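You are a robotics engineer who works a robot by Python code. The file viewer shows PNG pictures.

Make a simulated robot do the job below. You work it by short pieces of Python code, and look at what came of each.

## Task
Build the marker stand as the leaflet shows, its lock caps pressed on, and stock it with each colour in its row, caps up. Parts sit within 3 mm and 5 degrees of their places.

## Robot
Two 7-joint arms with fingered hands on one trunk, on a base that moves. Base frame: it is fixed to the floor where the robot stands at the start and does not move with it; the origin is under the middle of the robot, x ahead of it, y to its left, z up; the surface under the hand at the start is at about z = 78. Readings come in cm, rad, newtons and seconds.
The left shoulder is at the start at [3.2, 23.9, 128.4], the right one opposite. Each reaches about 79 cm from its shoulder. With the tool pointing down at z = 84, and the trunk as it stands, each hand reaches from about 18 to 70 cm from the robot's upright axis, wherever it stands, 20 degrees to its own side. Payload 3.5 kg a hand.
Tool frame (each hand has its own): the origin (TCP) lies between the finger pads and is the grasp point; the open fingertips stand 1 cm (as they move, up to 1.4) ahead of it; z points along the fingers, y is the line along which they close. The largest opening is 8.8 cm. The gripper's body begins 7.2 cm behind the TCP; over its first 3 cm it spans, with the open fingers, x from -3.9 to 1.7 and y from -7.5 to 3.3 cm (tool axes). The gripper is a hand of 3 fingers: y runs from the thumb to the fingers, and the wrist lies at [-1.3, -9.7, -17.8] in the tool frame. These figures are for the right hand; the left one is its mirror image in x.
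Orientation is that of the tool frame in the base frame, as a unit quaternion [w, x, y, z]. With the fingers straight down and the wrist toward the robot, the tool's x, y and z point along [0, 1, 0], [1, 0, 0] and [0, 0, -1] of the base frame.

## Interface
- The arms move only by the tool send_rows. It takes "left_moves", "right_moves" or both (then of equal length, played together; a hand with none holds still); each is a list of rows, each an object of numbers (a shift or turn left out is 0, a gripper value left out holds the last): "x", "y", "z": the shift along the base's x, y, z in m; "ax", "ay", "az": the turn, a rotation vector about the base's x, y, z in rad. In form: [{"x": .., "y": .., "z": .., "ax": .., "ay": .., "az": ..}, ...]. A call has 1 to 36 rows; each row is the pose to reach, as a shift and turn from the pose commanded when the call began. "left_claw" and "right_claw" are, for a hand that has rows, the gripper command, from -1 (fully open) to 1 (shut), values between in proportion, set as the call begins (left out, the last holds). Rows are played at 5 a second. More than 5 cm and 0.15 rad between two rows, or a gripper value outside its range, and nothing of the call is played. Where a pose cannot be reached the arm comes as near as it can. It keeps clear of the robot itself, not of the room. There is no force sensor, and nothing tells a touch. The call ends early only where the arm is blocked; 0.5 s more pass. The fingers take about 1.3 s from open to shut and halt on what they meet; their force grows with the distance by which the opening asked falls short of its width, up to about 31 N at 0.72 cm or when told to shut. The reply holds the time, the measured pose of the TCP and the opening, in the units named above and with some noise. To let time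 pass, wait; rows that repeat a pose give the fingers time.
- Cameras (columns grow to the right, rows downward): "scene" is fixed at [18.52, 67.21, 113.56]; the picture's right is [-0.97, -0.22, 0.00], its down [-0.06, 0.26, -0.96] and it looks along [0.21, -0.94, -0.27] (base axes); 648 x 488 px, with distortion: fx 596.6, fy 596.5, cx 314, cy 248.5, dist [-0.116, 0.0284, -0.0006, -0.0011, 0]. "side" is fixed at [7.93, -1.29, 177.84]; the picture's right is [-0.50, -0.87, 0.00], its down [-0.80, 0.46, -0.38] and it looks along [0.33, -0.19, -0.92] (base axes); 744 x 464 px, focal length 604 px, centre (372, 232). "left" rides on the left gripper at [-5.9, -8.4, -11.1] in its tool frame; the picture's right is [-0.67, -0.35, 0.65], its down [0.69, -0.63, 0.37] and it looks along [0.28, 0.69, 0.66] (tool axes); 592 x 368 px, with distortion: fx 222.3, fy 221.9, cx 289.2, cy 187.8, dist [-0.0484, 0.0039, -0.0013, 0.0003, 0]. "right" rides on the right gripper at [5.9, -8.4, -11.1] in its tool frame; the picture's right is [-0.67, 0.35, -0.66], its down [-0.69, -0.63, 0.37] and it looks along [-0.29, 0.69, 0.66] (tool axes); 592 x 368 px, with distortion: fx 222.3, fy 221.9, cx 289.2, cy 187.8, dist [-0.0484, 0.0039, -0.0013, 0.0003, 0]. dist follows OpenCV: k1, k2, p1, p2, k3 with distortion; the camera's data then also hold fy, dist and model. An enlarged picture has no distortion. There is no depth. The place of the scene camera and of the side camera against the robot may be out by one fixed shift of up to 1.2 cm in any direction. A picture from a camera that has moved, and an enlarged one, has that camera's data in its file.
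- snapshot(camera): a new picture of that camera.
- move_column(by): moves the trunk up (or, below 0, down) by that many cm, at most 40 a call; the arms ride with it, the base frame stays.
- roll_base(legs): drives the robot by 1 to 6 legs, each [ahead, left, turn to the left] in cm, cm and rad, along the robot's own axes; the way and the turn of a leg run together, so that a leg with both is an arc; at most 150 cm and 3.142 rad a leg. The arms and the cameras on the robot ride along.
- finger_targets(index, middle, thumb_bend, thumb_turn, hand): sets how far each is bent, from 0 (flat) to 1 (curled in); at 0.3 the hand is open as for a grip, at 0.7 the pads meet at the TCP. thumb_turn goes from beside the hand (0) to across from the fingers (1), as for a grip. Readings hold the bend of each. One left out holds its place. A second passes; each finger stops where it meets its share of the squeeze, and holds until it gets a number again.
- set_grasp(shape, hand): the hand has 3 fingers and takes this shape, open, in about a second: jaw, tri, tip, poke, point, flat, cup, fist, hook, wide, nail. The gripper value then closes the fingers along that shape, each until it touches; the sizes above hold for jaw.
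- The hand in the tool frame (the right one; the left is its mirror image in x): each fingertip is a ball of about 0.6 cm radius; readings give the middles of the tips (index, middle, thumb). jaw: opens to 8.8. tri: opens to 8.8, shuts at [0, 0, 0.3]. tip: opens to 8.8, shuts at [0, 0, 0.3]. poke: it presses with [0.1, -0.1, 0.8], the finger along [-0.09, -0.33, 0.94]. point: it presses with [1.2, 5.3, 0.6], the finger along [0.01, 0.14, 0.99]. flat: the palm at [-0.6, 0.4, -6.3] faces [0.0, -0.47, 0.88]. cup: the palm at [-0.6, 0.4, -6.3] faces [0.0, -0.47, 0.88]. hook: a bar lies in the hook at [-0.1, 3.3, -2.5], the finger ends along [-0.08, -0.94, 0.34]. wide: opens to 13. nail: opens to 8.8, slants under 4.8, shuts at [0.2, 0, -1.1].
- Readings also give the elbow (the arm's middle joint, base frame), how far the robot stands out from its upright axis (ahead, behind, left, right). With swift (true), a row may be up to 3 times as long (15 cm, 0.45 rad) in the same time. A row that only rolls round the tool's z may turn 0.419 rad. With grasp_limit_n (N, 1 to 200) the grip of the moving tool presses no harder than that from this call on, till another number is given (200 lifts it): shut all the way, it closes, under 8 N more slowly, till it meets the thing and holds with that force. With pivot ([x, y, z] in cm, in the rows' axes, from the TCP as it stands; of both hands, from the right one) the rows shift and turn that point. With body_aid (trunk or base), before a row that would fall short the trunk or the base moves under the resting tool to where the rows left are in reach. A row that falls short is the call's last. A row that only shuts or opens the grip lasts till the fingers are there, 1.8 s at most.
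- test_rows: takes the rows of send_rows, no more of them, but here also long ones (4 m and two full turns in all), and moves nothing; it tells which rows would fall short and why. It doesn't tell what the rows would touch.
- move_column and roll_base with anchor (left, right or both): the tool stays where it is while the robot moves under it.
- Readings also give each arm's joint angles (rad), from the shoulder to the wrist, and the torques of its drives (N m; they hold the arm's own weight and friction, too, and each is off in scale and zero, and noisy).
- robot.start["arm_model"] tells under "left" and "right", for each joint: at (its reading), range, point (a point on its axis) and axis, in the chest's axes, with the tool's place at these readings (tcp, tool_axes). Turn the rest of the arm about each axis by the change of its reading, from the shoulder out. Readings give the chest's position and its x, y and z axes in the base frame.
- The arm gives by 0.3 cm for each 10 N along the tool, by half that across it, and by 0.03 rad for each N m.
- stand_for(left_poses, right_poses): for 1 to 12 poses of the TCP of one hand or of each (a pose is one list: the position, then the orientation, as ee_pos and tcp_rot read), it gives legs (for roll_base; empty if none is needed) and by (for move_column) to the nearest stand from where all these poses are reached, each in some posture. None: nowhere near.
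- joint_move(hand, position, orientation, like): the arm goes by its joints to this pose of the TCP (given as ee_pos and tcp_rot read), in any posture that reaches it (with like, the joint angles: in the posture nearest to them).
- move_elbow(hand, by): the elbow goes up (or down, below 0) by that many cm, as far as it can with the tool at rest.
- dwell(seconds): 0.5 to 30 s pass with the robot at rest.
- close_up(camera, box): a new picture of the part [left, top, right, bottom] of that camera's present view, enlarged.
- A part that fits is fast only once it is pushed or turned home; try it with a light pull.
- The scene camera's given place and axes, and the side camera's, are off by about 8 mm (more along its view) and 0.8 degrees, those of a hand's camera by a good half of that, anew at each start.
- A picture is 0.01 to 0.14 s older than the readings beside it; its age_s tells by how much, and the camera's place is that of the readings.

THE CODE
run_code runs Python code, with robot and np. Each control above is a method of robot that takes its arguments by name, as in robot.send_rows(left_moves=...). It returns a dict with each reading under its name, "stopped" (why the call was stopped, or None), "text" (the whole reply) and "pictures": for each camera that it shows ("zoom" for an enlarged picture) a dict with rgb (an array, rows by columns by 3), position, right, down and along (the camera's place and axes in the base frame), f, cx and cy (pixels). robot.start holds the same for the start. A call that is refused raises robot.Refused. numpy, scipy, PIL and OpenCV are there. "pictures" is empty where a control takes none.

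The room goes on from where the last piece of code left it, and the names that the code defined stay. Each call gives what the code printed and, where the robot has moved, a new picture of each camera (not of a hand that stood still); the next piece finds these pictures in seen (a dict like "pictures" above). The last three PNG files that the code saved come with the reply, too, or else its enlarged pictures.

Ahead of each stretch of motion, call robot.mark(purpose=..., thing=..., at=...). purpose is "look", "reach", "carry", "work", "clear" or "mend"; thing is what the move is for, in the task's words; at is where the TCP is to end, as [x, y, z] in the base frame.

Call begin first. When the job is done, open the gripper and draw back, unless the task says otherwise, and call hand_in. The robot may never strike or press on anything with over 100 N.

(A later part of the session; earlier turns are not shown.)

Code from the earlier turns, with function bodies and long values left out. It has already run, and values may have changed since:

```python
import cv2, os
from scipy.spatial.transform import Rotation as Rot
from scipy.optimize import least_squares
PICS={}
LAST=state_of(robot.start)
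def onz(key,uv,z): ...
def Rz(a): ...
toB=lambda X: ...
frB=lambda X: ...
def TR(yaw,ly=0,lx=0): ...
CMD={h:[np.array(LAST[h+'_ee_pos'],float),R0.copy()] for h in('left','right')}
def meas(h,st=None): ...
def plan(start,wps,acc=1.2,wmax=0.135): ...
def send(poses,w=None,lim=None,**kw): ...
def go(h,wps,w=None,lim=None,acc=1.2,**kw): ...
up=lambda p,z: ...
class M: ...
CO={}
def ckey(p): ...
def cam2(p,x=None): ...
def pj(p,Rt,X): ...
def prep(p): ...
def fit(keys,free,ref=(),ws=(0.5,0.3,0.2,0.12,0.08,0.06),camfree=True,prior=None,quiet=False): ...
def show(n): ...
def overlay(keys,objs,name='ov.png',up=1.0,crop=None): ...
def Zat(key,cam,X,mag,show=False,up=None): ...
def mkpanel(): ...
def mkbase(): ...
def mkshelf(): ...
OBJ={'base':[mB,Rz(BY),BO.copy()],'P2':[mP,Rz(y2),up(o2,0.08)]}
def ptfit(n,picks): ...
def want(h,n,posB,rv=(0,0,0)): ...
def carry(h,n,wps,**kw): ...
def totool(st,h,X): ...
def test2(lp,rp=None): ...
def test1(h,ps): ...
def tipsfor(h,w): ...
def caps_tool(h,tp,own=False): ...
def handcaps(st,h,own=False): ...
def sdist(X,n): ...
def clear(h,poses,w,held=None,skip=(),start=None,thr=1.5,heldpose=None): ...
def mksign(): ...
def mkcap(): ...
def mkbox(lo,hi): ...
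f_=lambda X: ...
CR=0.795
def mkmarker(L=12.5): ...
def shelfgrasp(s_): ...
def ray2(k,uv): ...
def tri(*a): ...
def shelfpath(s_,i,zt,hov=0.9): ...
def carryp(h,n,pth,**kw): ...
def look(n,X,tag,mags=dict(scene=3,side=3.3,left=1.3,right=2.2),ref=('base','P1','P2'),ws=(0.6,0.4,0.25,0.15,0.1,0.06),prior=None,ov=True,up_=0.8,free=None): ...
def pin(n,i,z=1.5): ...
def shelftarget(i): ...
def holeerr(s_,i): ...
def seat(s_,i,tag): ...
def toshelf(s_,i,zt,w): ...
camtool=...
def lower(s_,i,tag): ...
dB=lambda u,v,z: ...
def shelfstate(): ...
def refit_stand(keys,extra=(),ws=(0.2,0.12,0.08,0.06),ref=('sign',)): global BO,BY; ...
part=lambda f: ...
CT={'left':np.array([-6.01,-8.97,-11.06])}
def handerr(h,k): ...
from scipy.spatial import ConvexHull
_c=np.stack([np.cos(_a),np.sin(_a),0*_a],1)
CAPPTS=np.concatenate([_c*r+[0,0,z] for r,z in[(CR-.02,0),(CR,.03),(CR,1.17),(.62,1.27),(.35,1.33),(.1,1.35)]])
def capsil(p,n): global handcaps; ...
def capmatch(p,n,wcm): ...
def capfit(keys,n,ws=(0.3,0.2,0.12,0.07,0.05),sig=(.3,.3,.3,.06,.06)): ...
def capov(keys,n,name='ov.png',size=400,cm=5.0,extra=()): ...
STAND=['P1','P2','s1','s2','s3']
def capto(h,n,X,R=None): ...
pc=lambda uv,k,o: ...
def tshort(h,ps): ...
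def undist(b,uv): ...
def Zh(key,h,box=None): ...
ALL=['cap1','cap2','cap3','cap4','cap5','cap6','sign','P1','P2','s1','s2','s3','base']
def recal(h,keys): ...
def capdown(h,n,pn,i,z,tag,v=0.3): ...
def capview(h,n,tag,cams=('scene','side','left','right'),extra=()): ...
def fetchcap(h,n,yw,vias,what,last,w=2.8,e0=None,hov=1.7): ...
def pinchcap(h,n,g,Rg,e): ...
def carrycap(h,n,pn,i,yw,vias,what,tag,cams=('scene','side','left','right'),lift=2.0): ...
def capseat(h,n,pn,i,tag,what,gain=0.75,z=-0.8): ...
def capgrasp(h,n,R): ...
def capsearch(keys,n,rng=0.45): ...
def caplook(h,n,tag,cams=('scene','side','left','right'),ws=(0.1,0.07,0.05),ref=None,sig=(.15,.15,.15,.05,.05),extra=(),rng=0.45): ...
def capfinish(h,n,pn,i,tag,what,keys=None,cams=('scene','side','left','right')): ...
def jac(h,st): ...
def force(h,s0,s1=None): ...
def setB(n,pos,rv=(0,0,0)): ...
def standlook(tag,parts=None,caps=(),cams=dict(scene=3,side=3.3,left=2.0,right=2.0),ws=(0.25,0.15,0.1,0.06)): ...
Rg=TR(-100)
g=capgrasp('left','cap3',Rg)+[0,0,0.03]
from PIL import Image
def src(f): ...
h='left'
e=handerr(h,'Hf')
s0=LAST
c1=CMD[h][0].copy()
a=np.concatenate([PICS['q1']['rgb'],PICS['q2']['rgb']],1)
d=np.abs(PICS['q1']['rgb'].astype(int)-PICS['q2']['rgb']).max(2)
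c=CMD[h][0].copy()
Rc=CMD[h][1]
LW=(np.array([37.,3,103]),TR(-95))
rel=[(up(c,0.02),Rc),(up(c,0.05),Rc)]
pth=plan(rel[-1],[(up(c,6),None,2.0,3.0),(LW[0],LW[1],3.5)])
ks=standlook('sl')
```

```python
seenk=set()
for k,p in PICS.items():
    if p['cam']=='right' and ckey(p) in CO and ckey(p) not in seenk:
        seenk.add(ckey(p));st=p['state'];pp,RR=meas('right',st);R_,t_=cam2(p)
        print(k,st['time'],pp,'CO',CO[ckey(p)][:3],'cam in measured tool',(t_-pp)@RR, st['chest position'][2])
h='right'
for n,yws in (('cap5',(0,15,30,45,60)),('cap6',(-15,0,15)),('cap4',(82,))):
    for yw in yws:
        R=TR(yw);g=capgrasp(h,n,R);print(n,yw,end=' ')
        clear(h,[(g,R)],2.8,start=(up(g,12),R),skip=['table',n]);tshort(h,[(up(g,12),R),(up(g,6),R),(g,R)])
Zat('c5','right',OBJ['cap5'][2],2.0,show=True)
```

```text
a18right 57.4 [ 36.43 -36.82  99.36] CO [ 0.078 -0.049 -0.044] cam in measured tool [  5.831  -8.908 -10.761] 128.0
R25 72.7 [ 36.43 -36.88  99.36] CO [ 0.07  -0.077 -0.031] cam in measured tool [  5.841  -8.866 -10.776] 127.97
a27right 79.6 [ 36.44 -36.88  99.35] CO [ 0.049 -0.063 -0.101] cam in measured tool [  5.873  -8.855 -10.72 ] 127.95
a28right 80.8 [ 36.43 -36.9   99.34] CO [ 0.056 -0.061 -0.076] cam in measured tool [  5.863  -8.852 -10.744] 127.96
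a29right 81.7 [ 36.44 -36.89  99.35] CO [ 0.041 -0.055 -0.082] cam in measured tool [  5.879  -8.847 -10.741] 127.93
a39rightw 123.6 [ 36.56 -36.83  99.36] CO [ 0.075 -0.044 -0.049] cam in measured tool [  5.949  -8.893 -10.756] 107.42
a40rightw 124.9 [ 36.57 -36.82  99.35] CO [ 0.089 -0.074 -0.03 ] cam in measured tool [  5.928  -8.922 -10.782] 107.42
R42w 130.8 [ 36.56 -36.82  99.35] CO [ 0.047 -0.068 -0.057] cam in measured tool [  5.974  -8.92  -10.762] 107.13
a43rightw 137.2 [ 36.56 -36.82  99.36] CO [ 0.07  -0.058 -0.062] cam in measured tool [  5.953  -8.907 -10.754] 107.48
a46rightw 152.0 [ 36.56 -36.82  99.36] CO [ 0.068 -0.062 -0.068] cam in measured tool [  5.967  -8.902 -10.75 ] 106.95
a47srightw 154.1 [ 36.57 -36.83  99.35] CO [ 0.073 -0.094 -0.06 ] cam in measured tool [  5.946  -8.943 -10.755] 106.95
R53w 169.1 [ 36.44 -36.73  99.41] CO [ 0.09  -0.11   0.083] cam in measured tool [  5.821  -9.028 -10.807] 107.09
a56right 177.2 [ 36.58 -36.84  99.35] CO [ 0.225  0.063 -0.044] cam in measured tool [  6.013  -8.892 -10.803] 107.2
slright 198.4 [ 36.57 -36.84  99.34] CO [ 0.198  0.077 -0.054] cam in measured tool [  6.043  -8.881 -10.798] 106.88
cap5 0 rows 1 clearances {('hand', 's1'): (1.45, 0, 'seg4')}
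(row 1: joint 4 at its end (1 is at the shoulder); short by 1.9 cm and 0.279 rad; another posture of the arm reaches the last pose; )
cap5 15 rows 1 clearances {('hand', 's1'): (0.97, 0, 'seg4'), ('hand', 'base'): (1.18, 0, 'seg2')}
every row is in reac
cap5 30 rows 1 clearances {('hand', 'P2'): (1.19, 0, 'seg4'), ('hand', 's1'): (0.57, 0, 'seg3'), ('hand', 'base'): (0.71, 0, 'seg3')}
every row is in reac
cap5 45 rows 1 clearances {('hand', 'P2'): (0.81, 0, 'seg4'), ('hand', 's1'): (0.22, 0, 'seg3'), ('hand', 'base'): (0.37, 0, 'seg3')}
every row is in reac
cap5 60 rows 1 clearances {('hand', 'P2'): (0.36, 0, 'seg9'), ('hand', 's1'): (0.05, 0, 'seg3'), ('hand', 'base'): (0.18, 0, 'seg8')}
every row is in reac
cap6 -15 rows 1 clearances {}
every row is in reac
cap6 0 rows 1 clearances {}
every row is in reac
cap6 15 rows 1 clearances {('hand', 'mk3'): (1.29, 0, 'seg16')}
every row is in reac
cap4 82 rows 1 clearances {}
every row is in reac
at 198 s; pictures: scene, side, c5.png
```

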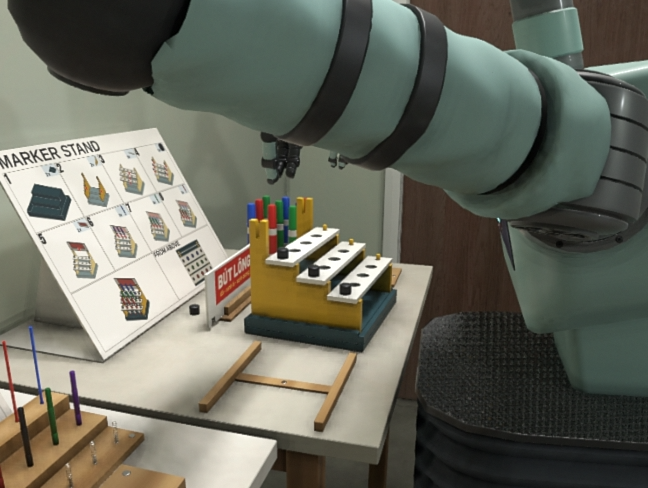

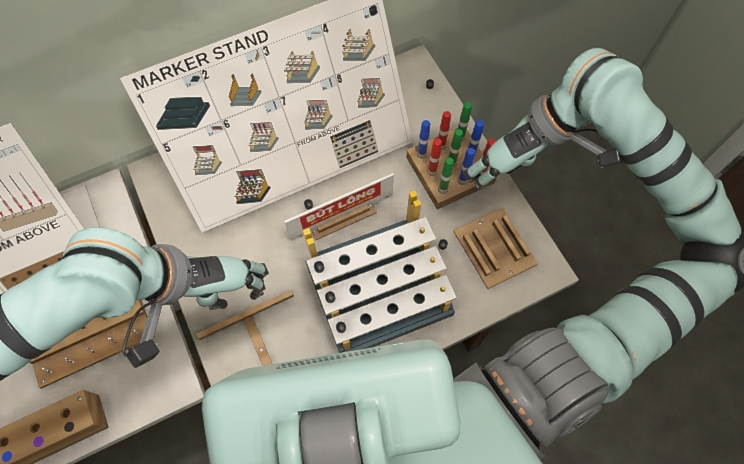

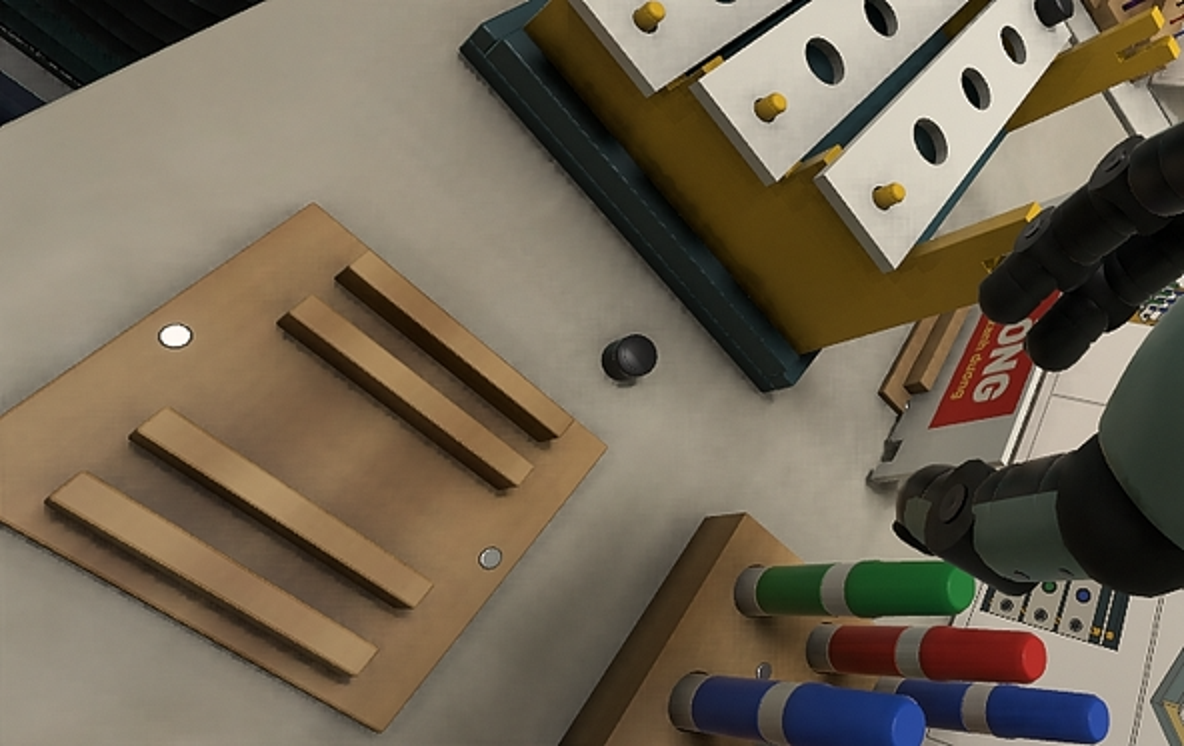

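```python
CT['right']=np.array([5.89,-8.77,-10.90])
Zh('Hf',h);fit(['Hf'],[],ALL,ws=(0.3,0.2,0.12,0.08,0.06));e=handerr(h,'Hf')
P=[onz('c5',uv,78.5) for uv in [(607,447),(313,202),(380,731)]];print(P)
Q=[onz('c5',uv,79.8) for uv in [(367,251),(572,421),(313,296),(533,468)]];print(Q)
d=P[0]-P[1];a=np.arctan2(d[1],d[0]);L=np.linalg.norm(d);W=np.linalg.norm(P[2]-P[0]);print(np.degrees(a),L,W)
m=M();m.box((-L,-W,0),(0,0,0.5));m.box((-L+1.5,-W+1,0),(-1,-0.0,2.0));m.done(0.5)
OBJ['ph']=[m,Rz(a),np.array([P[0][0],P[0][1],78.03])]
capfit([Zat('c5s','side',OBJ['cap5'][2],6) and 'c5s' or 'c5s',(Zat('c5r','right',OBJ['cap5'][2],6),'c5r')[1]],'cap5',sig=(.3,.3,.02,.005,.005))
print(OBJ['cap5'][2]);capov(['c5s','c5r'],'cap5')
Rg=TR(15);g=capgrasp(h,'cap5',Rg)
pth=plan(CMD[h],[(np.array([36.6,-33.5,91]),TR(30),3.0,3.0),(up(g,6),Rg,3.0,3.0),(up(g,1.7),Rg,1.6)])
clear(h,pth+[(g,Rg)],2.8,skip=['table','cap5']);tshort(h,pth+[(g,Rg)])
```

```text
inliers []
 cam right [ 0.245  0.051 -0.025] [-0.126  0.169  0.164]
hand error [-0.049  0.043  0.227] reading error [0.07 0.16 0.34]
[array([ 38.191, -33.962,  78.5  ]), array([ 26.188, -33.257,  78.5  ]), array([ 37.566, -43.923,  78.5  ])]
[array([ 28.16 , -33.963,  79.8  ]), array([ 36.216, -34.427,  79.8  ]), array([ 28.117, -35.879,  79.8  ]), array([ 36.128, -36.353,  79.8  ])]
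-3.3636868929737798 12.023304922726997 9.980777012827696
cap5 [('c5s', 132, 0.97), ('c5r', 128, 0.98)] pos [  3.468 -13.508  78.023] tilt [0.113 0.042]
[ 36.943 -30.876  78.023]
rows 15 clearances {('hand', 's1'): (1.05, 11, 'seg4'), ('hand', 'base'): (1.19, 14, 'seg3'), ('hand', 'ph'): (1.4, 14, 'seg12')}
every row is in reac
at 198 s; pictures: scene, side, ov.png
```

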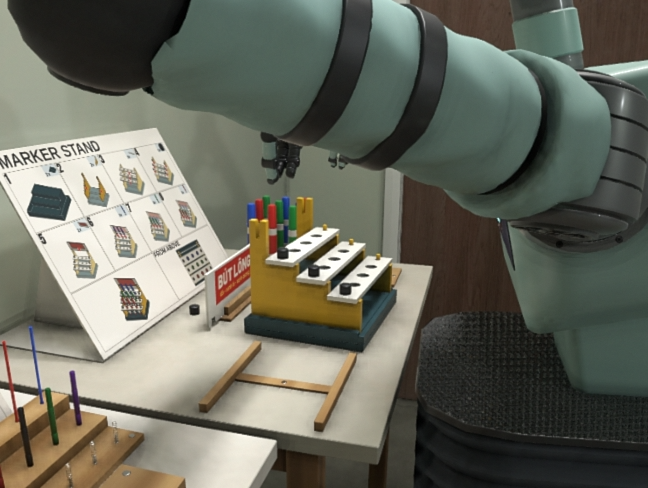

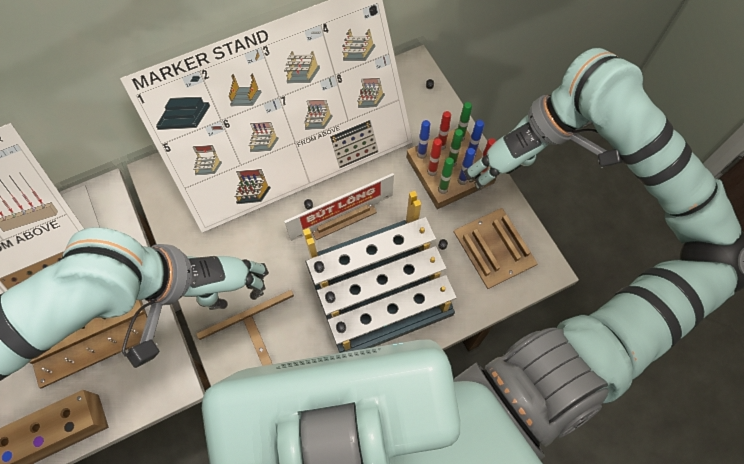

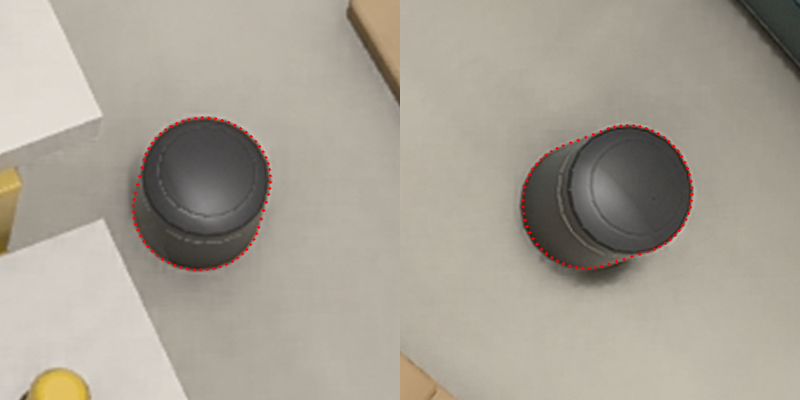

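```python
def handerr(h,k):
    "true minus commanded TCP, base axes"
    if h=='left': e=CMD[h][1]@(camtool(h,k)-CT[h])
    else: e=cam2(PICS[k])[1]-meas(h)[1]@CT[h]-CMD[h][0]
    print('hand error',e,'reading error',meas(h)[0]-CMD[h][0]);return e
e0=handerr(h,'Hf')
OBJ['cap5'][2][2]=78.04
g,Rg,e,e2=fetchcap(h,'cap5',15,[(np.array([36.6,-33.5,91]),TR(30),3.0,3.0)],'fourth lock cap',None,e0=[0.1,0.05,0.15])
print(g,e,e2)
```

```text
hand error [-0.025  0.036  0.242] reading error [0.07 0.16 0.34]
rows 14 clearances {('hand', 's1'): (1.11, 10, 'seg4'), ('hand', 'base'): (1.19, 13, 'seg3'), ('hand', 'ph'): (1.39, 13, 'seg12')}
every row is in reac
right t 201.7 pos [ 36.84 -30.49  81.02] err [0.085 0.418 0.34 ] rot err [-0.021  0.161 -0.046] w 2.81 tips [[0.47, 2.02, 0.34], [-0.87, 2.02, 0.38], [0.08, -2.13, 0.15]] elbow [12.01, -52.52, 114.47] chest [4.37, -0.09, 107.13]
inliers []
 cam right [ 0.064 -0.13  -0.225] [0.004 0.094 0.055]
hand error [-0.278  0.318  0.099] reading error [0.085 0.418 0.34 ]
[ 36.855 -30.858  79.13 ] [-0.278  0.318  0.099] [0.135 0.318 0.2  ]
at 202 s; pictures: scene, right, side, ov.png
```

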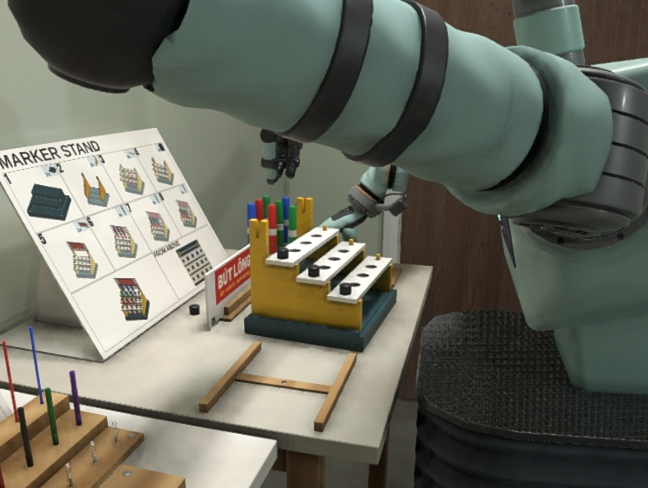

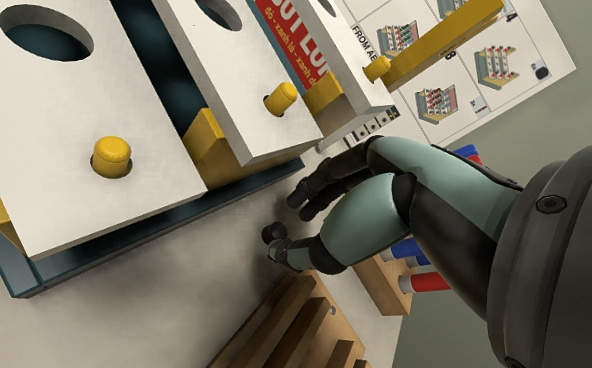

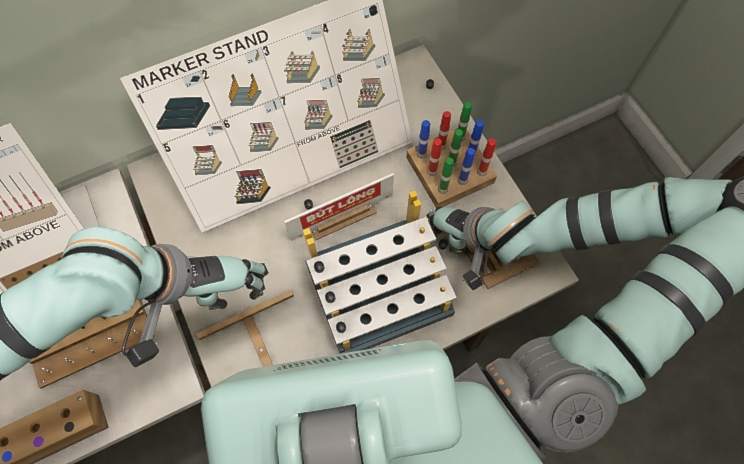

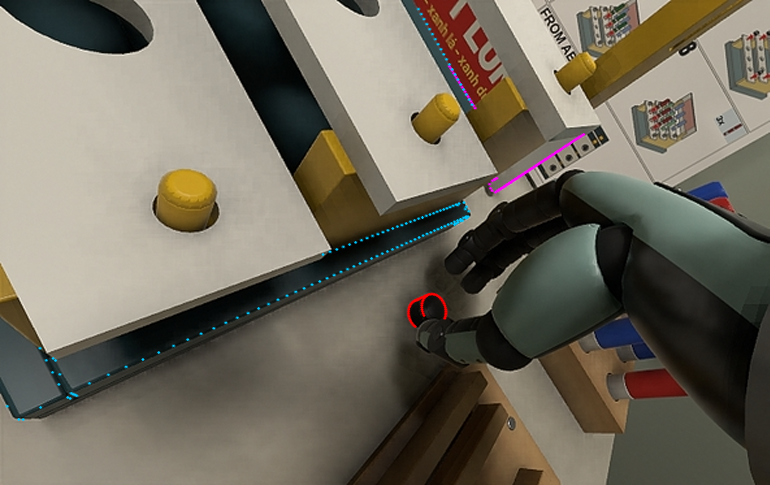

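```python
def tipov(h,k,P,R,name,cm=7):
    p=PICS[k];Rt=cam2(p);im=(255*(p['rgb']/255.)**0.6).astype(np.uint8).copy();s=2
    im=cv2.resize(im,None,fx=s,fy=s,interpolation=cv2.INTER_CUBIC)
    for Pi,col in zip(P,[(255,0,0),(0,255,0),(0,128,255)]):
        X=Pi+np.array(p['state'][h+'_fingertips'])@R.T;uv,z=pj(p,Rt,X)
        for (u,v),zz in zip(uv,z): cv2.circle(im,(int(u*s*16),int(v*s*16)),int(0.6*p['f']/zz*s*16),col,1,cv2.LINE_AA,4)
    Image.fromarray(im).save(name)
Zat('tr','right',meas('right')[0],4);Zat('tl','left',meas('left')[0],4)
tipov('right','tr',[CMD['right'][0]+e,CMD['right'][0]+e2],meas('right')[1],'a.png')
Rl=CMD['left'][1];tipov('left','tl',[cam2(PICS['tl'])[1]-Rl@CT['left']],Rl,'b.png')
print(ckey(PICS['tr']) in CO, ckey(PICS['tl']) in CO)
```

```text
True False
at 202 s; pictures: a.png, b.png
```

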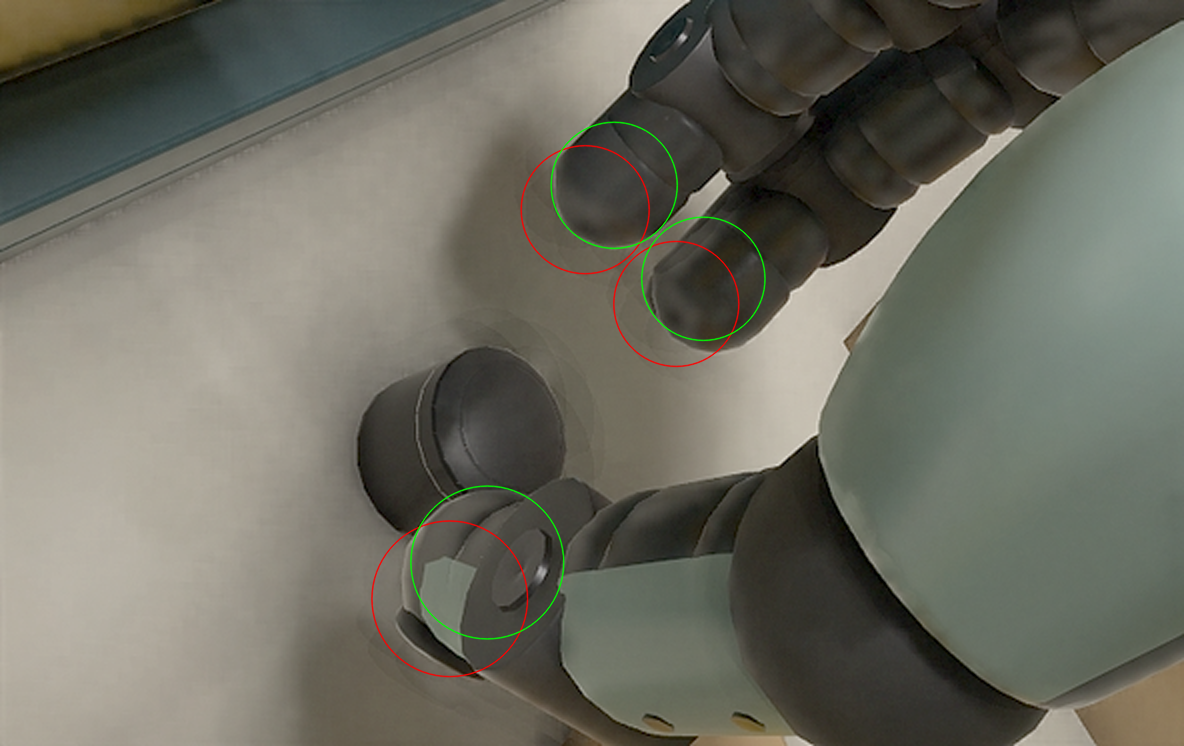

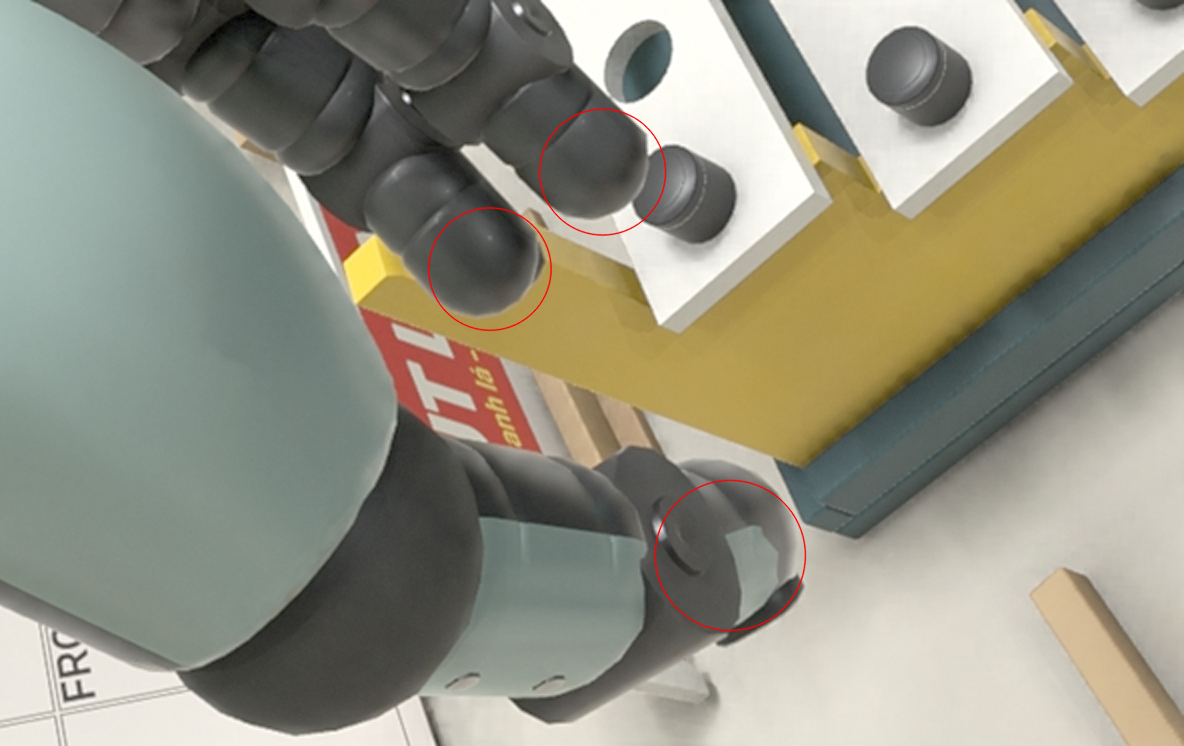

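```python
en=e2+0.35*(e-e2);CT['right']=CT['right']+meas(h)[1].T@(e-en);print(en,CT)
pinchcap(h,'cap5',g,Rg,en)
Zat('tr','right',meas('right')[0],3,show=True)
c=CMD[h][0].copy();n='cap5';Rp=TR(82);e1=capto(h,n,up(pin('P2',0),0.7),Rp)
vias=[(np.array([36.0,-31.5,87.0]),TR(22),2.5,3.0),(np.array([32,-28.5,91.5]),TR(55),2.5,3.0)]
pth=plan(CMD[h],[(up(c,2.0),None,0.8,0.5)]+vias+[(up(e1[0],2.0),Rp,2.2,1.5),(e1[0],Rp,1.0)],acc=0.8)
clear(h,pth,1.6,held=n,skip=['table']);tshort(h,pth)
```

```text
[-0.01   0.318  0.165] {'left': array([ -6.01,  -8.97, -11.06]), 'right': array([  5.959,  -9.029, -10.834])}
right t 202.7 pos [ 36.8  -30.9   79.31] err [-0.065  0.277  0.345] rot err [ 0.139  0.182 -0.137] w 2.81 tips [[0.47, 2.02, 0.34], [-0.87, 2.02, 0.38], [0.08, -2.13, 0.15]] elbow [14.28, -51.92, 116.06] chest [4.37, -0.09, 107.13]
right t 204.4 pos [ 36.79 -30.86  79.31] err [-0.075  0.317  0.345] rot err [-0.021  0.161 -0.046] w 1.19 tips [[0.52, 1.04, 0.32], [-0.89, 0.89, 0.2], [-0.03, -1.27, 0.22]] elbow [14.2, -51.66, 115.81] chest [4.36, -0.09, 107.13]
rows 17 clearances {('hand', 'ph'): (1.22, 0, 'seg12'), ('hand', 's1'): (0.72, 7, 'seg2'), ('hand', 's2'): (0.72, 16, 'seg5'), ('hand', 'P2'): (0.94, 16, 'seg5'), ('held', 'P2'): (0.84, 16)}
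every row is in reac
at 204 s; pictures: scene, right, side, tr.png
```

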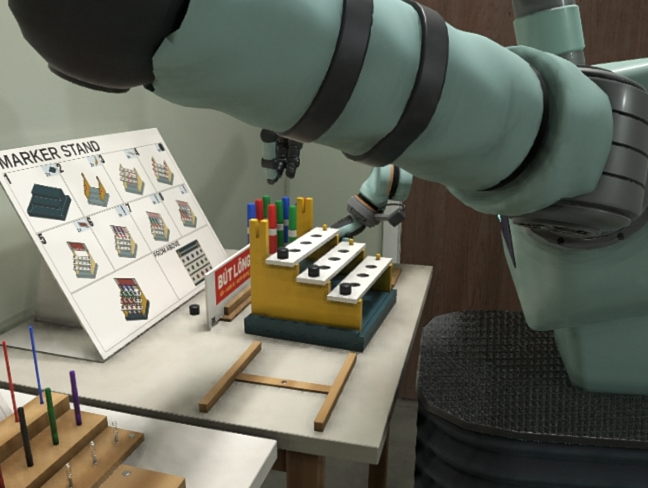

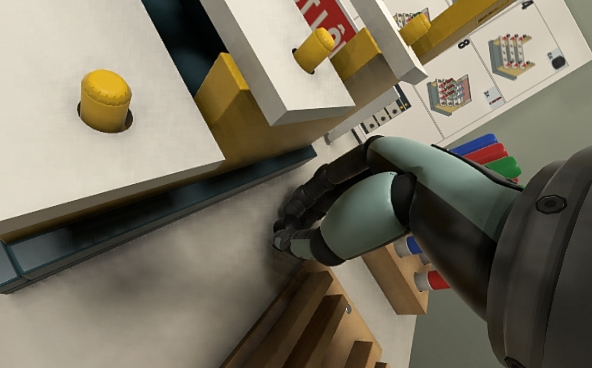

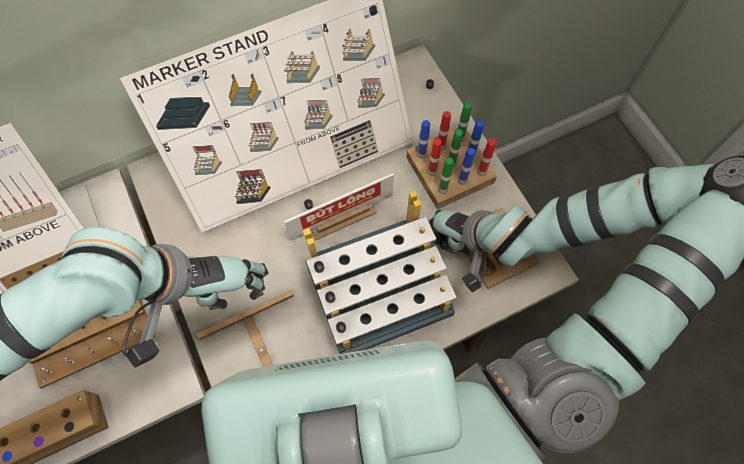

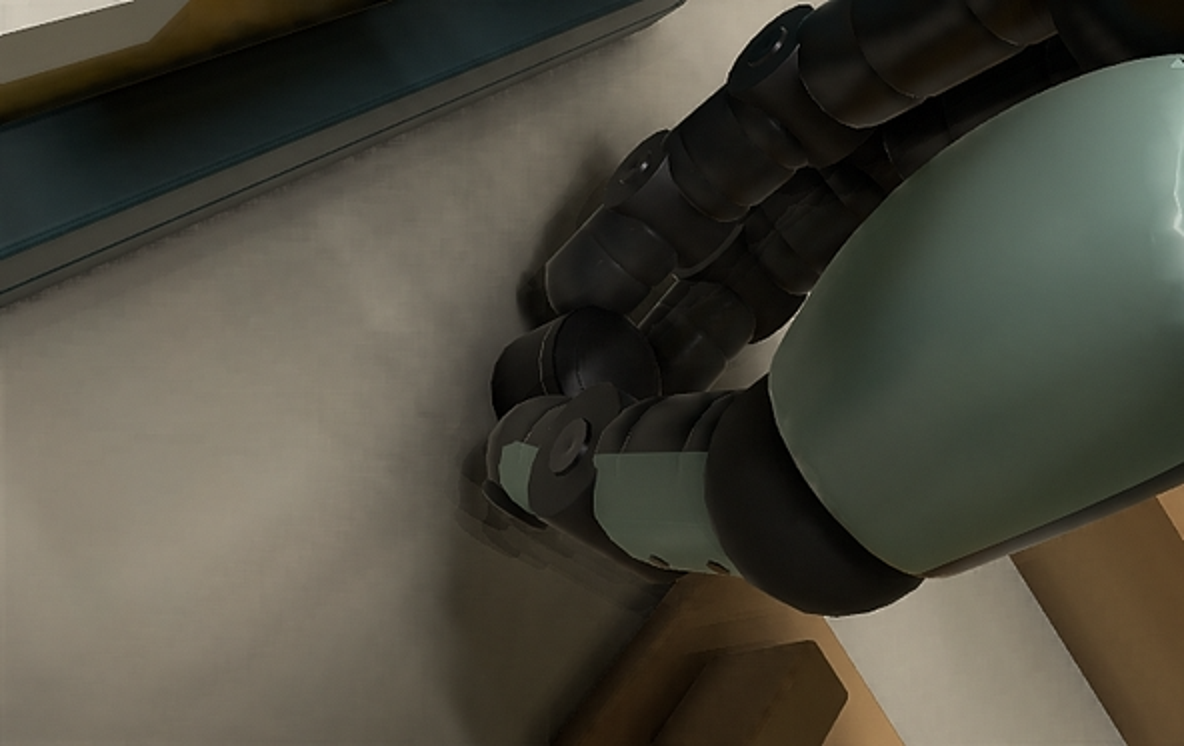

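```python
vias=[(np.array([35.5,-32.6,86.5]),TR(20),2.5,3.0),(np.array([31.5,-29.5,91.5]),TR(55),2.5,3.0)]
e=carrycap(h,'cap5','P2',0,82,vias,'fourth lock cap','b1')
```

```text
rows 17 clearances {('hand', 'ph'): (1.22, 0, 'seg12'), ('hand', 's2'): (0.72, 16, 'seg5'), ('hand', 'P2'): (0.94, 16, 'seg5'), ('held', 'P2'): (0.84, 16)}
every row is in reac
right t 208.3 pos [ 28.59 -24.66  88.25] err [-0.137  0.207  0.238] rot err [-0.008 -0.114 -0.147] w 1.03 tips [[0.52, 1.04, 0.32], [-0.89, 0.89, 0.2], [-0.03, -1.27, 0.22]] elbow [7.8, -53.75, 112.36] chest [4.46, -0.09, 107.05]
search [ 0.2  -0.   -0.05] 186.81480852106282
cap5 [('b1scene', 74, 0.91), ('b1side', 6, 0.67), ('b1left', 18, 1.0), ('b1right', 17, 0.88)] pos [-5.642 -8.424 87.061] tilt [ 0.334 -1.132]
cap vs pin [0.133 0.128 0.674]
at 208 s; pictures: scene, right, side, ov.png
```

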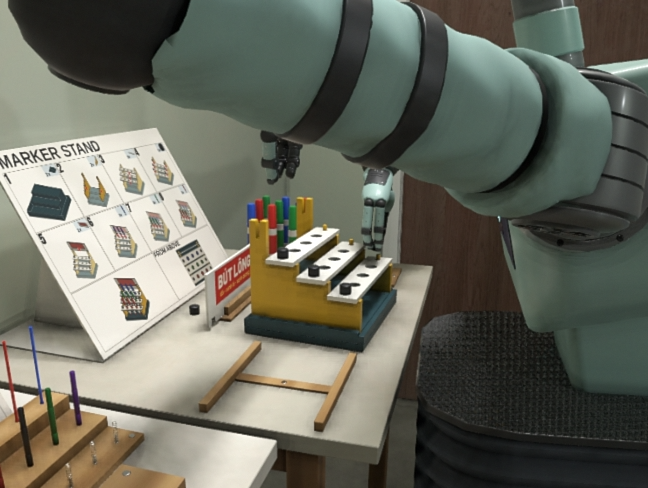

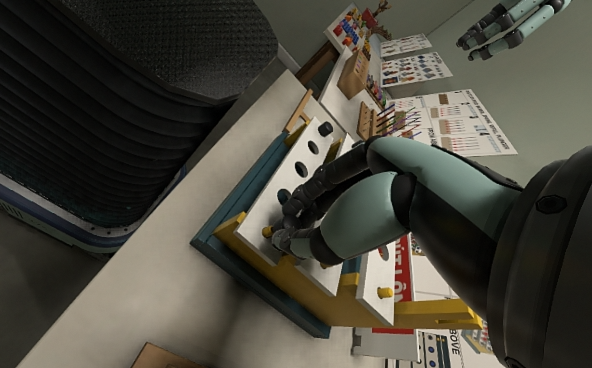

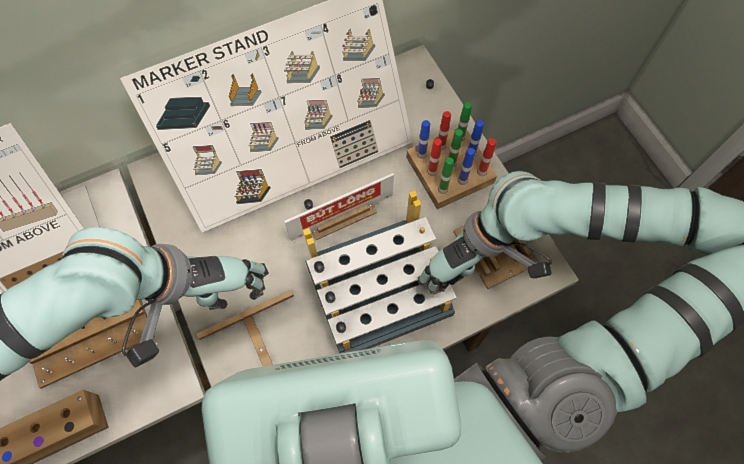

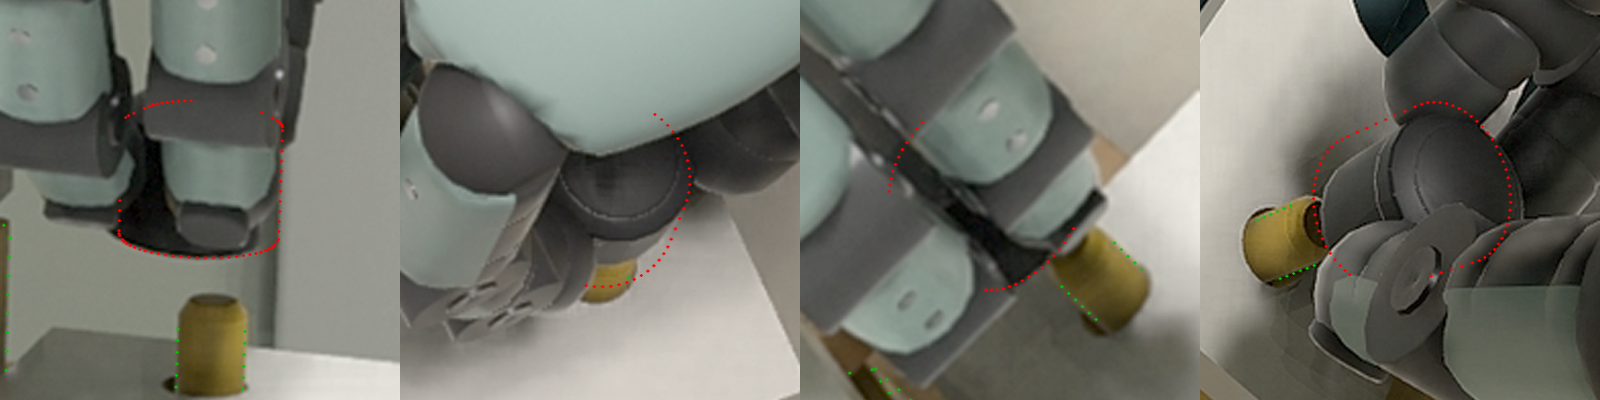

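```python
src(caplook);print(CR)
def big(keys,X,cm=4.0,size=600,name='a.png',gam=0.55,pts=None):
    ims=[]
    for k in keys:
        p=PICS[k];c,z=pj(p,cam2(p),np.asarray(X)[None]);s=size/(cm*p['f']/z[0]);A=np.array([[s,0,size/2-s*c[0,0]+.5*s-.5],[0,s,size/2-s*c[0,1]+.5*s-.5]])
        im=cv2.warpAffine((255*(p['rgb']/255.)**gam).astype(np.uint8),A,(size,size),flags=cv2.INTER_CUBIC);BIG[k]=(c[0],s,size)
        if pts is not None:
            for u,v in (pj(p,cam2(p),pts)[0]-c[0])*s+size/2-.5: cv2.circle(im,(int(u*16),int(v*16)),14,(255,0,0),-1,cv2.LINE_AA,4)
        ims.append(im)
    Image.fromarray(np.concatenate(ims,1)).save(name)
BIG={}
big(['b1scene','b1side'],up(OBJ['cap5'][2],0.3),size=700,name='a.png');big(['b1left','b1right'],up(OBJ['cap5'][2],0.3),size=700,name='b.png')
```

```text
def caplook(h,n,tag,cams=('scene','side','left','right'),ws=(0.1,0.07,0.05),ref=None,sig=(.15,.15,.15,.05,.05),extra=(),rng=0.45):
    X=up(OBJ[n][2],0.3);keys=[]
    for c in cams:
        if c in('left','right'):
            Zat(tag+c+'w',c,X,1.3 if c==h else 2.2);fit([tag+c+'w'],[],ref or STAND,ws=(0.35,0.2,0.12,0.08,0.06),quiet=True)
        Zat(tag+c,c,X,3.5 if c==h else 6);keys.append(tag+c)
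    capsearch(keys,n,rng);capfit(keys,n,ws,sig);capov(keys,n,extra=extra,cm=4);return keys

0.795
at 208 s; pictures: a.png, b.png
```

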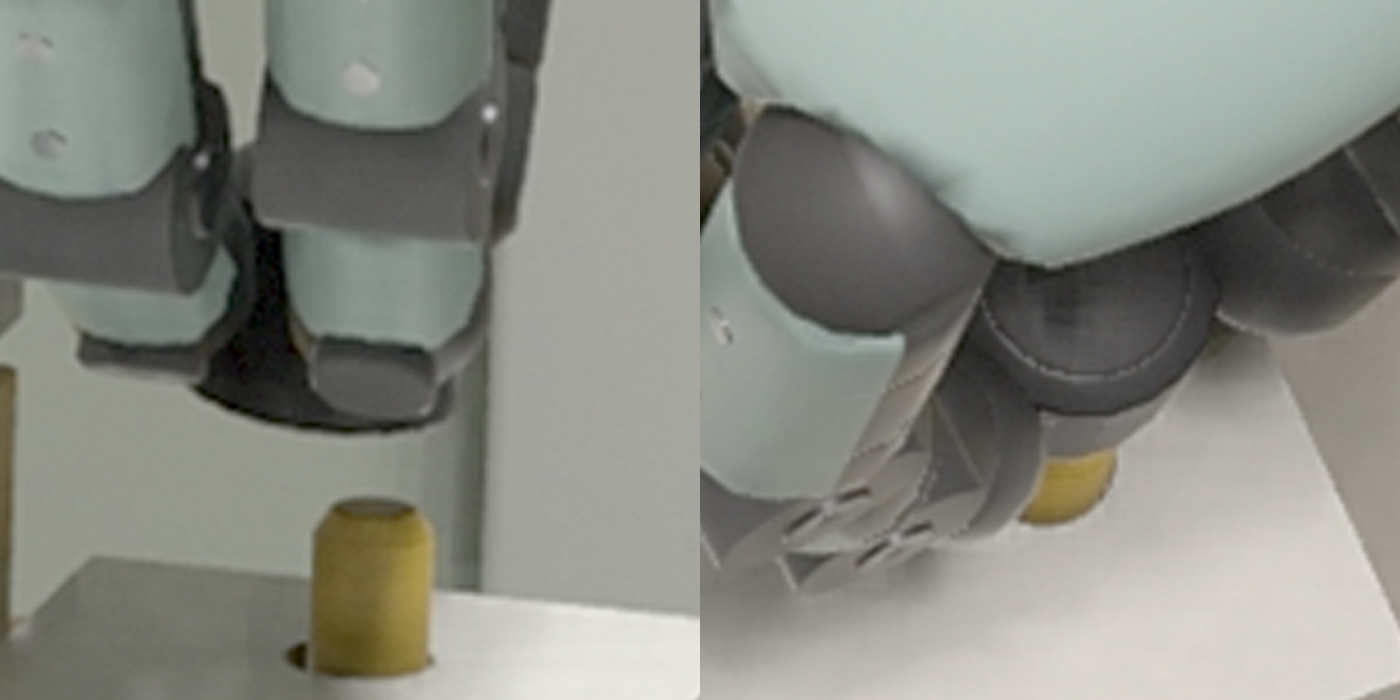

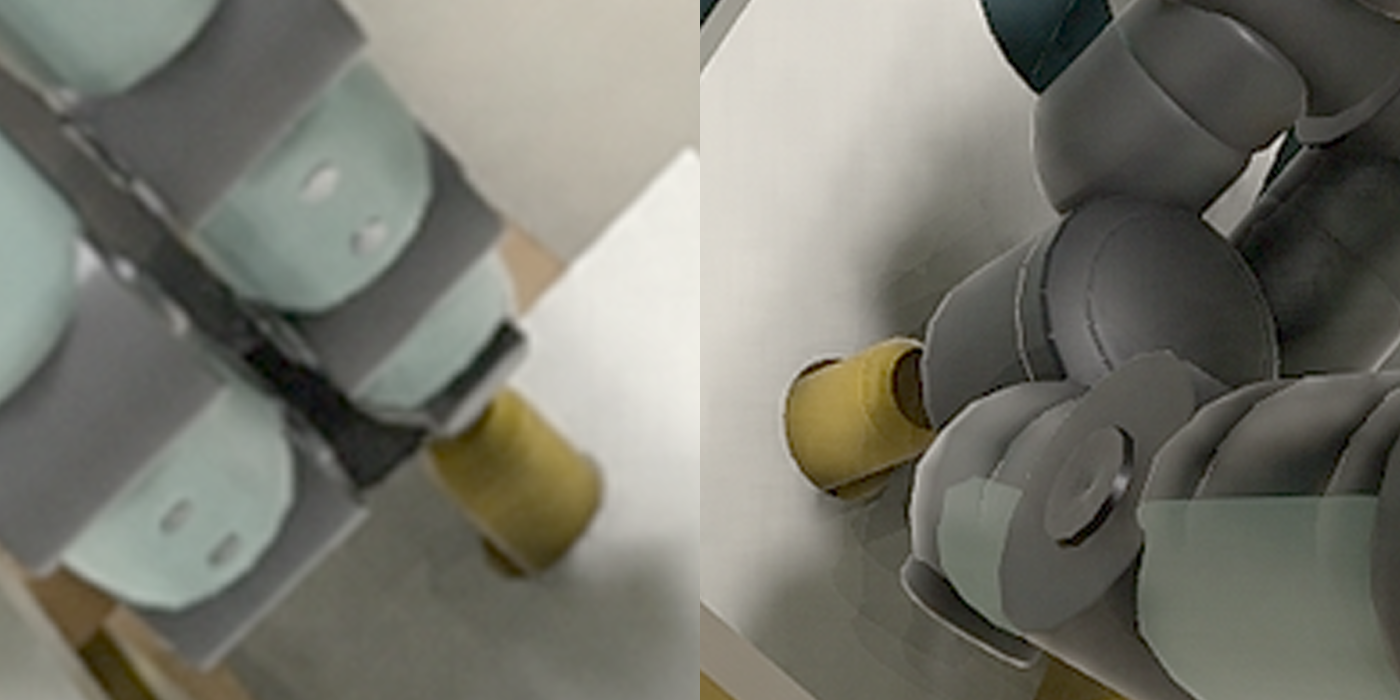

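```python
def unbig(k,P):
    c,s,size=BIG[k];return (np.array(P,float)+.5-size/2)/s+c
def polyd(Q,H):
    return np.array([cv2.pointPolygonTest(H.astype(np.float32),(float(q[0]),float(q[1])),True) for q in Q])
def capman(n,sil,ring={},sig=(.5,.5,.5,.3,.3)):
    m,R0_,t0=OBJ[n]
    def pose(x):
        R=Rot.from_rotvec([x[3],x[4],0]).as_matrix()@R0_;return R,t0+x[:3]+(R0_-R)@[0,0,.7]
    def res(x):
        R,t=pose(x);r=[]
        for D,pts in((sil,CAPPTS),(ring,_c*0.62+[0,0,1.27])):
            for k,P in D.items():
                p=PICS[k];uv,z=pj(p,cam2(p),pts@R.T+t);cen=uv.mean(0);sc=p['f']/z.mean();H=(uv[ConvexHull(uv).vertices]-cen)/sc
                Q=(unbig(k,P)-cen)/sc;E=np.roll(H,-1,0)-H;N=np.stack([E[:,1],-E[:,0]],1);N/=np.linalg.norm(N,axis=1)[:,None]
                r.append((((Q[:,None]-H[None])*N[None]).sum(2)).max(1)/0.02)
        return np.concatenate(r+[x/np.array(sig)])
    s=least_squares(res,np.zeros(5),loss='soft_l1');R,t=pose(s.x);OBJ[n]=[m,R,t]
    print(n,'rms',np.std(s.fun)*.02,'pos',toB(t),'tilt',np.degrees(R[:,2]@Rz(BY))[:2])
capman('cap5',{'b1scene':[(196,385),(215,402),(250,418),(300,430),(350,434),(400,431),(435,424),(452,408),(456,390)],
 'b1side':[(520,290),(470,390),(440,425),(410,445),(380,455),(345,458)],
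 'b1right':[(225,340),(223,380),(230,420),(250,287),(300,258),(345,225),(400,195),(450,196),(500,215),(545,265),(570,320),(578,365)],'b1left':[(362,492),(400,463),(425,440)]},
 {'b1side':[(285,305),(300,340),(340,368),(380,377),(430,367),(470,335),(492,290),(488,255)],'b1right':[(430,203),(400,230),(385,280),(392,330),(412,365)]})
print('vs pin',(OBJ['cap5'][2]-pin('P2',0))@Rz(BY))
capov(['b1scene','b1side','b1left','b1right'],'cap5',extra=['P2'],cm=4)
```

```text
cap5 rms 0.03149241100635076 pos [-5.434 -8.514 87.094] tilt [-5.284  0.714]
vs pin [0.342 0.037 0.707]
at 208 s; pictures: ov.png
```

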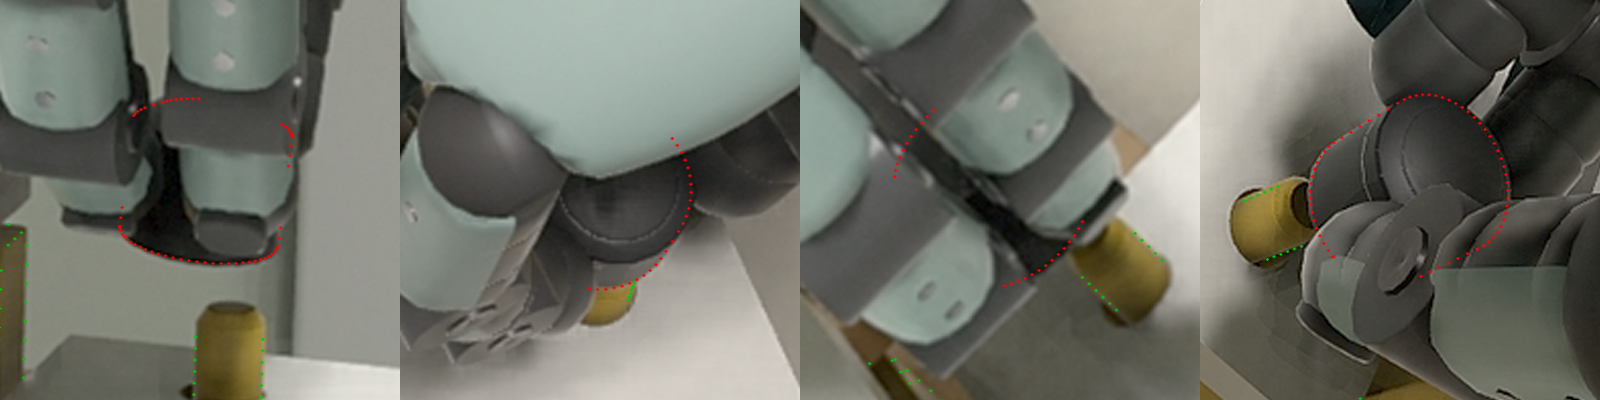

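```python
def capup(h,n,X,frac=1.0):
    "tool pose that stands the held cap upright with its bottom centre at X"
    z=OBJ[n][1][:,2];ax=np.cross(z,[0,0,1.]);D=Rot.from_rotvec(ax*frac).as_matrix()
    return capto(h,n,X,D@CMD[h][1])
T=pin('P2',0);tg=capup(h,'cap5',up(T,0.28))
clear(h,[tg,(up(tg[0],-1.05),tg[1])],1.4,skip=['cap5']);clear(h,[tg,(up(tg[0],-1.05),tg[1])],2.8,skip=['cap5'])
carry(h,'cap5',[(tg[0],tg[1],0.3)])
ks=caplook(h,'cap5','b2',extra=['P2'],rng=0.15);print('vs pin',(OBJ['cap5'][2]-T)@Rz(BY))
big(['b2scene','b2right'],up(OBJ['cap5'][2],0.3),size=700,name='a.png')
```

```text
rows 2 clearances {('hand', 'P2'): (0.24, 1, 'seg0'), ('hand', 's2'): (0.56, 1, 'seg7'), ('hand', 's3'): (0.05, 1, 'seg5')}
rows 2 clearances {('hand', 'P2'): (0.9, 1, 'seg0'), ('hand', 's2'): (0.56, 1, 'seg7'), ('hand', 's3'): (0.07, 1, 'seg5')}
right t 209.3 pos [ 28.4  -24.6   87.96] err [-0.066  0.28   0.375] rot err [-0.168  0.068 -0.146] w 1.07 tips [[0.52, 1.04, 0.32], [-0.89, 0.89, 0.2], [-0.03, -1.27, 0.22]] elbow [9.11, -53.41, 113.6] chest [4.45, -0.09, 107.05]
search [0.05 0.   0.  ] 239.1210545683559
cap5 [('b2scene', 66, 0.83), ('b2side', 46, 0.96), ('b2left', 16, 0.62), ('b2right', 18, 0.83)] pos [-5.782 -8.553 86.679] tilt [-1.077  0.087]
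vs pin [-0.006 -0.002  0.293]
at 209 s; pictures: scene, right, side, ov.png, a.png
```

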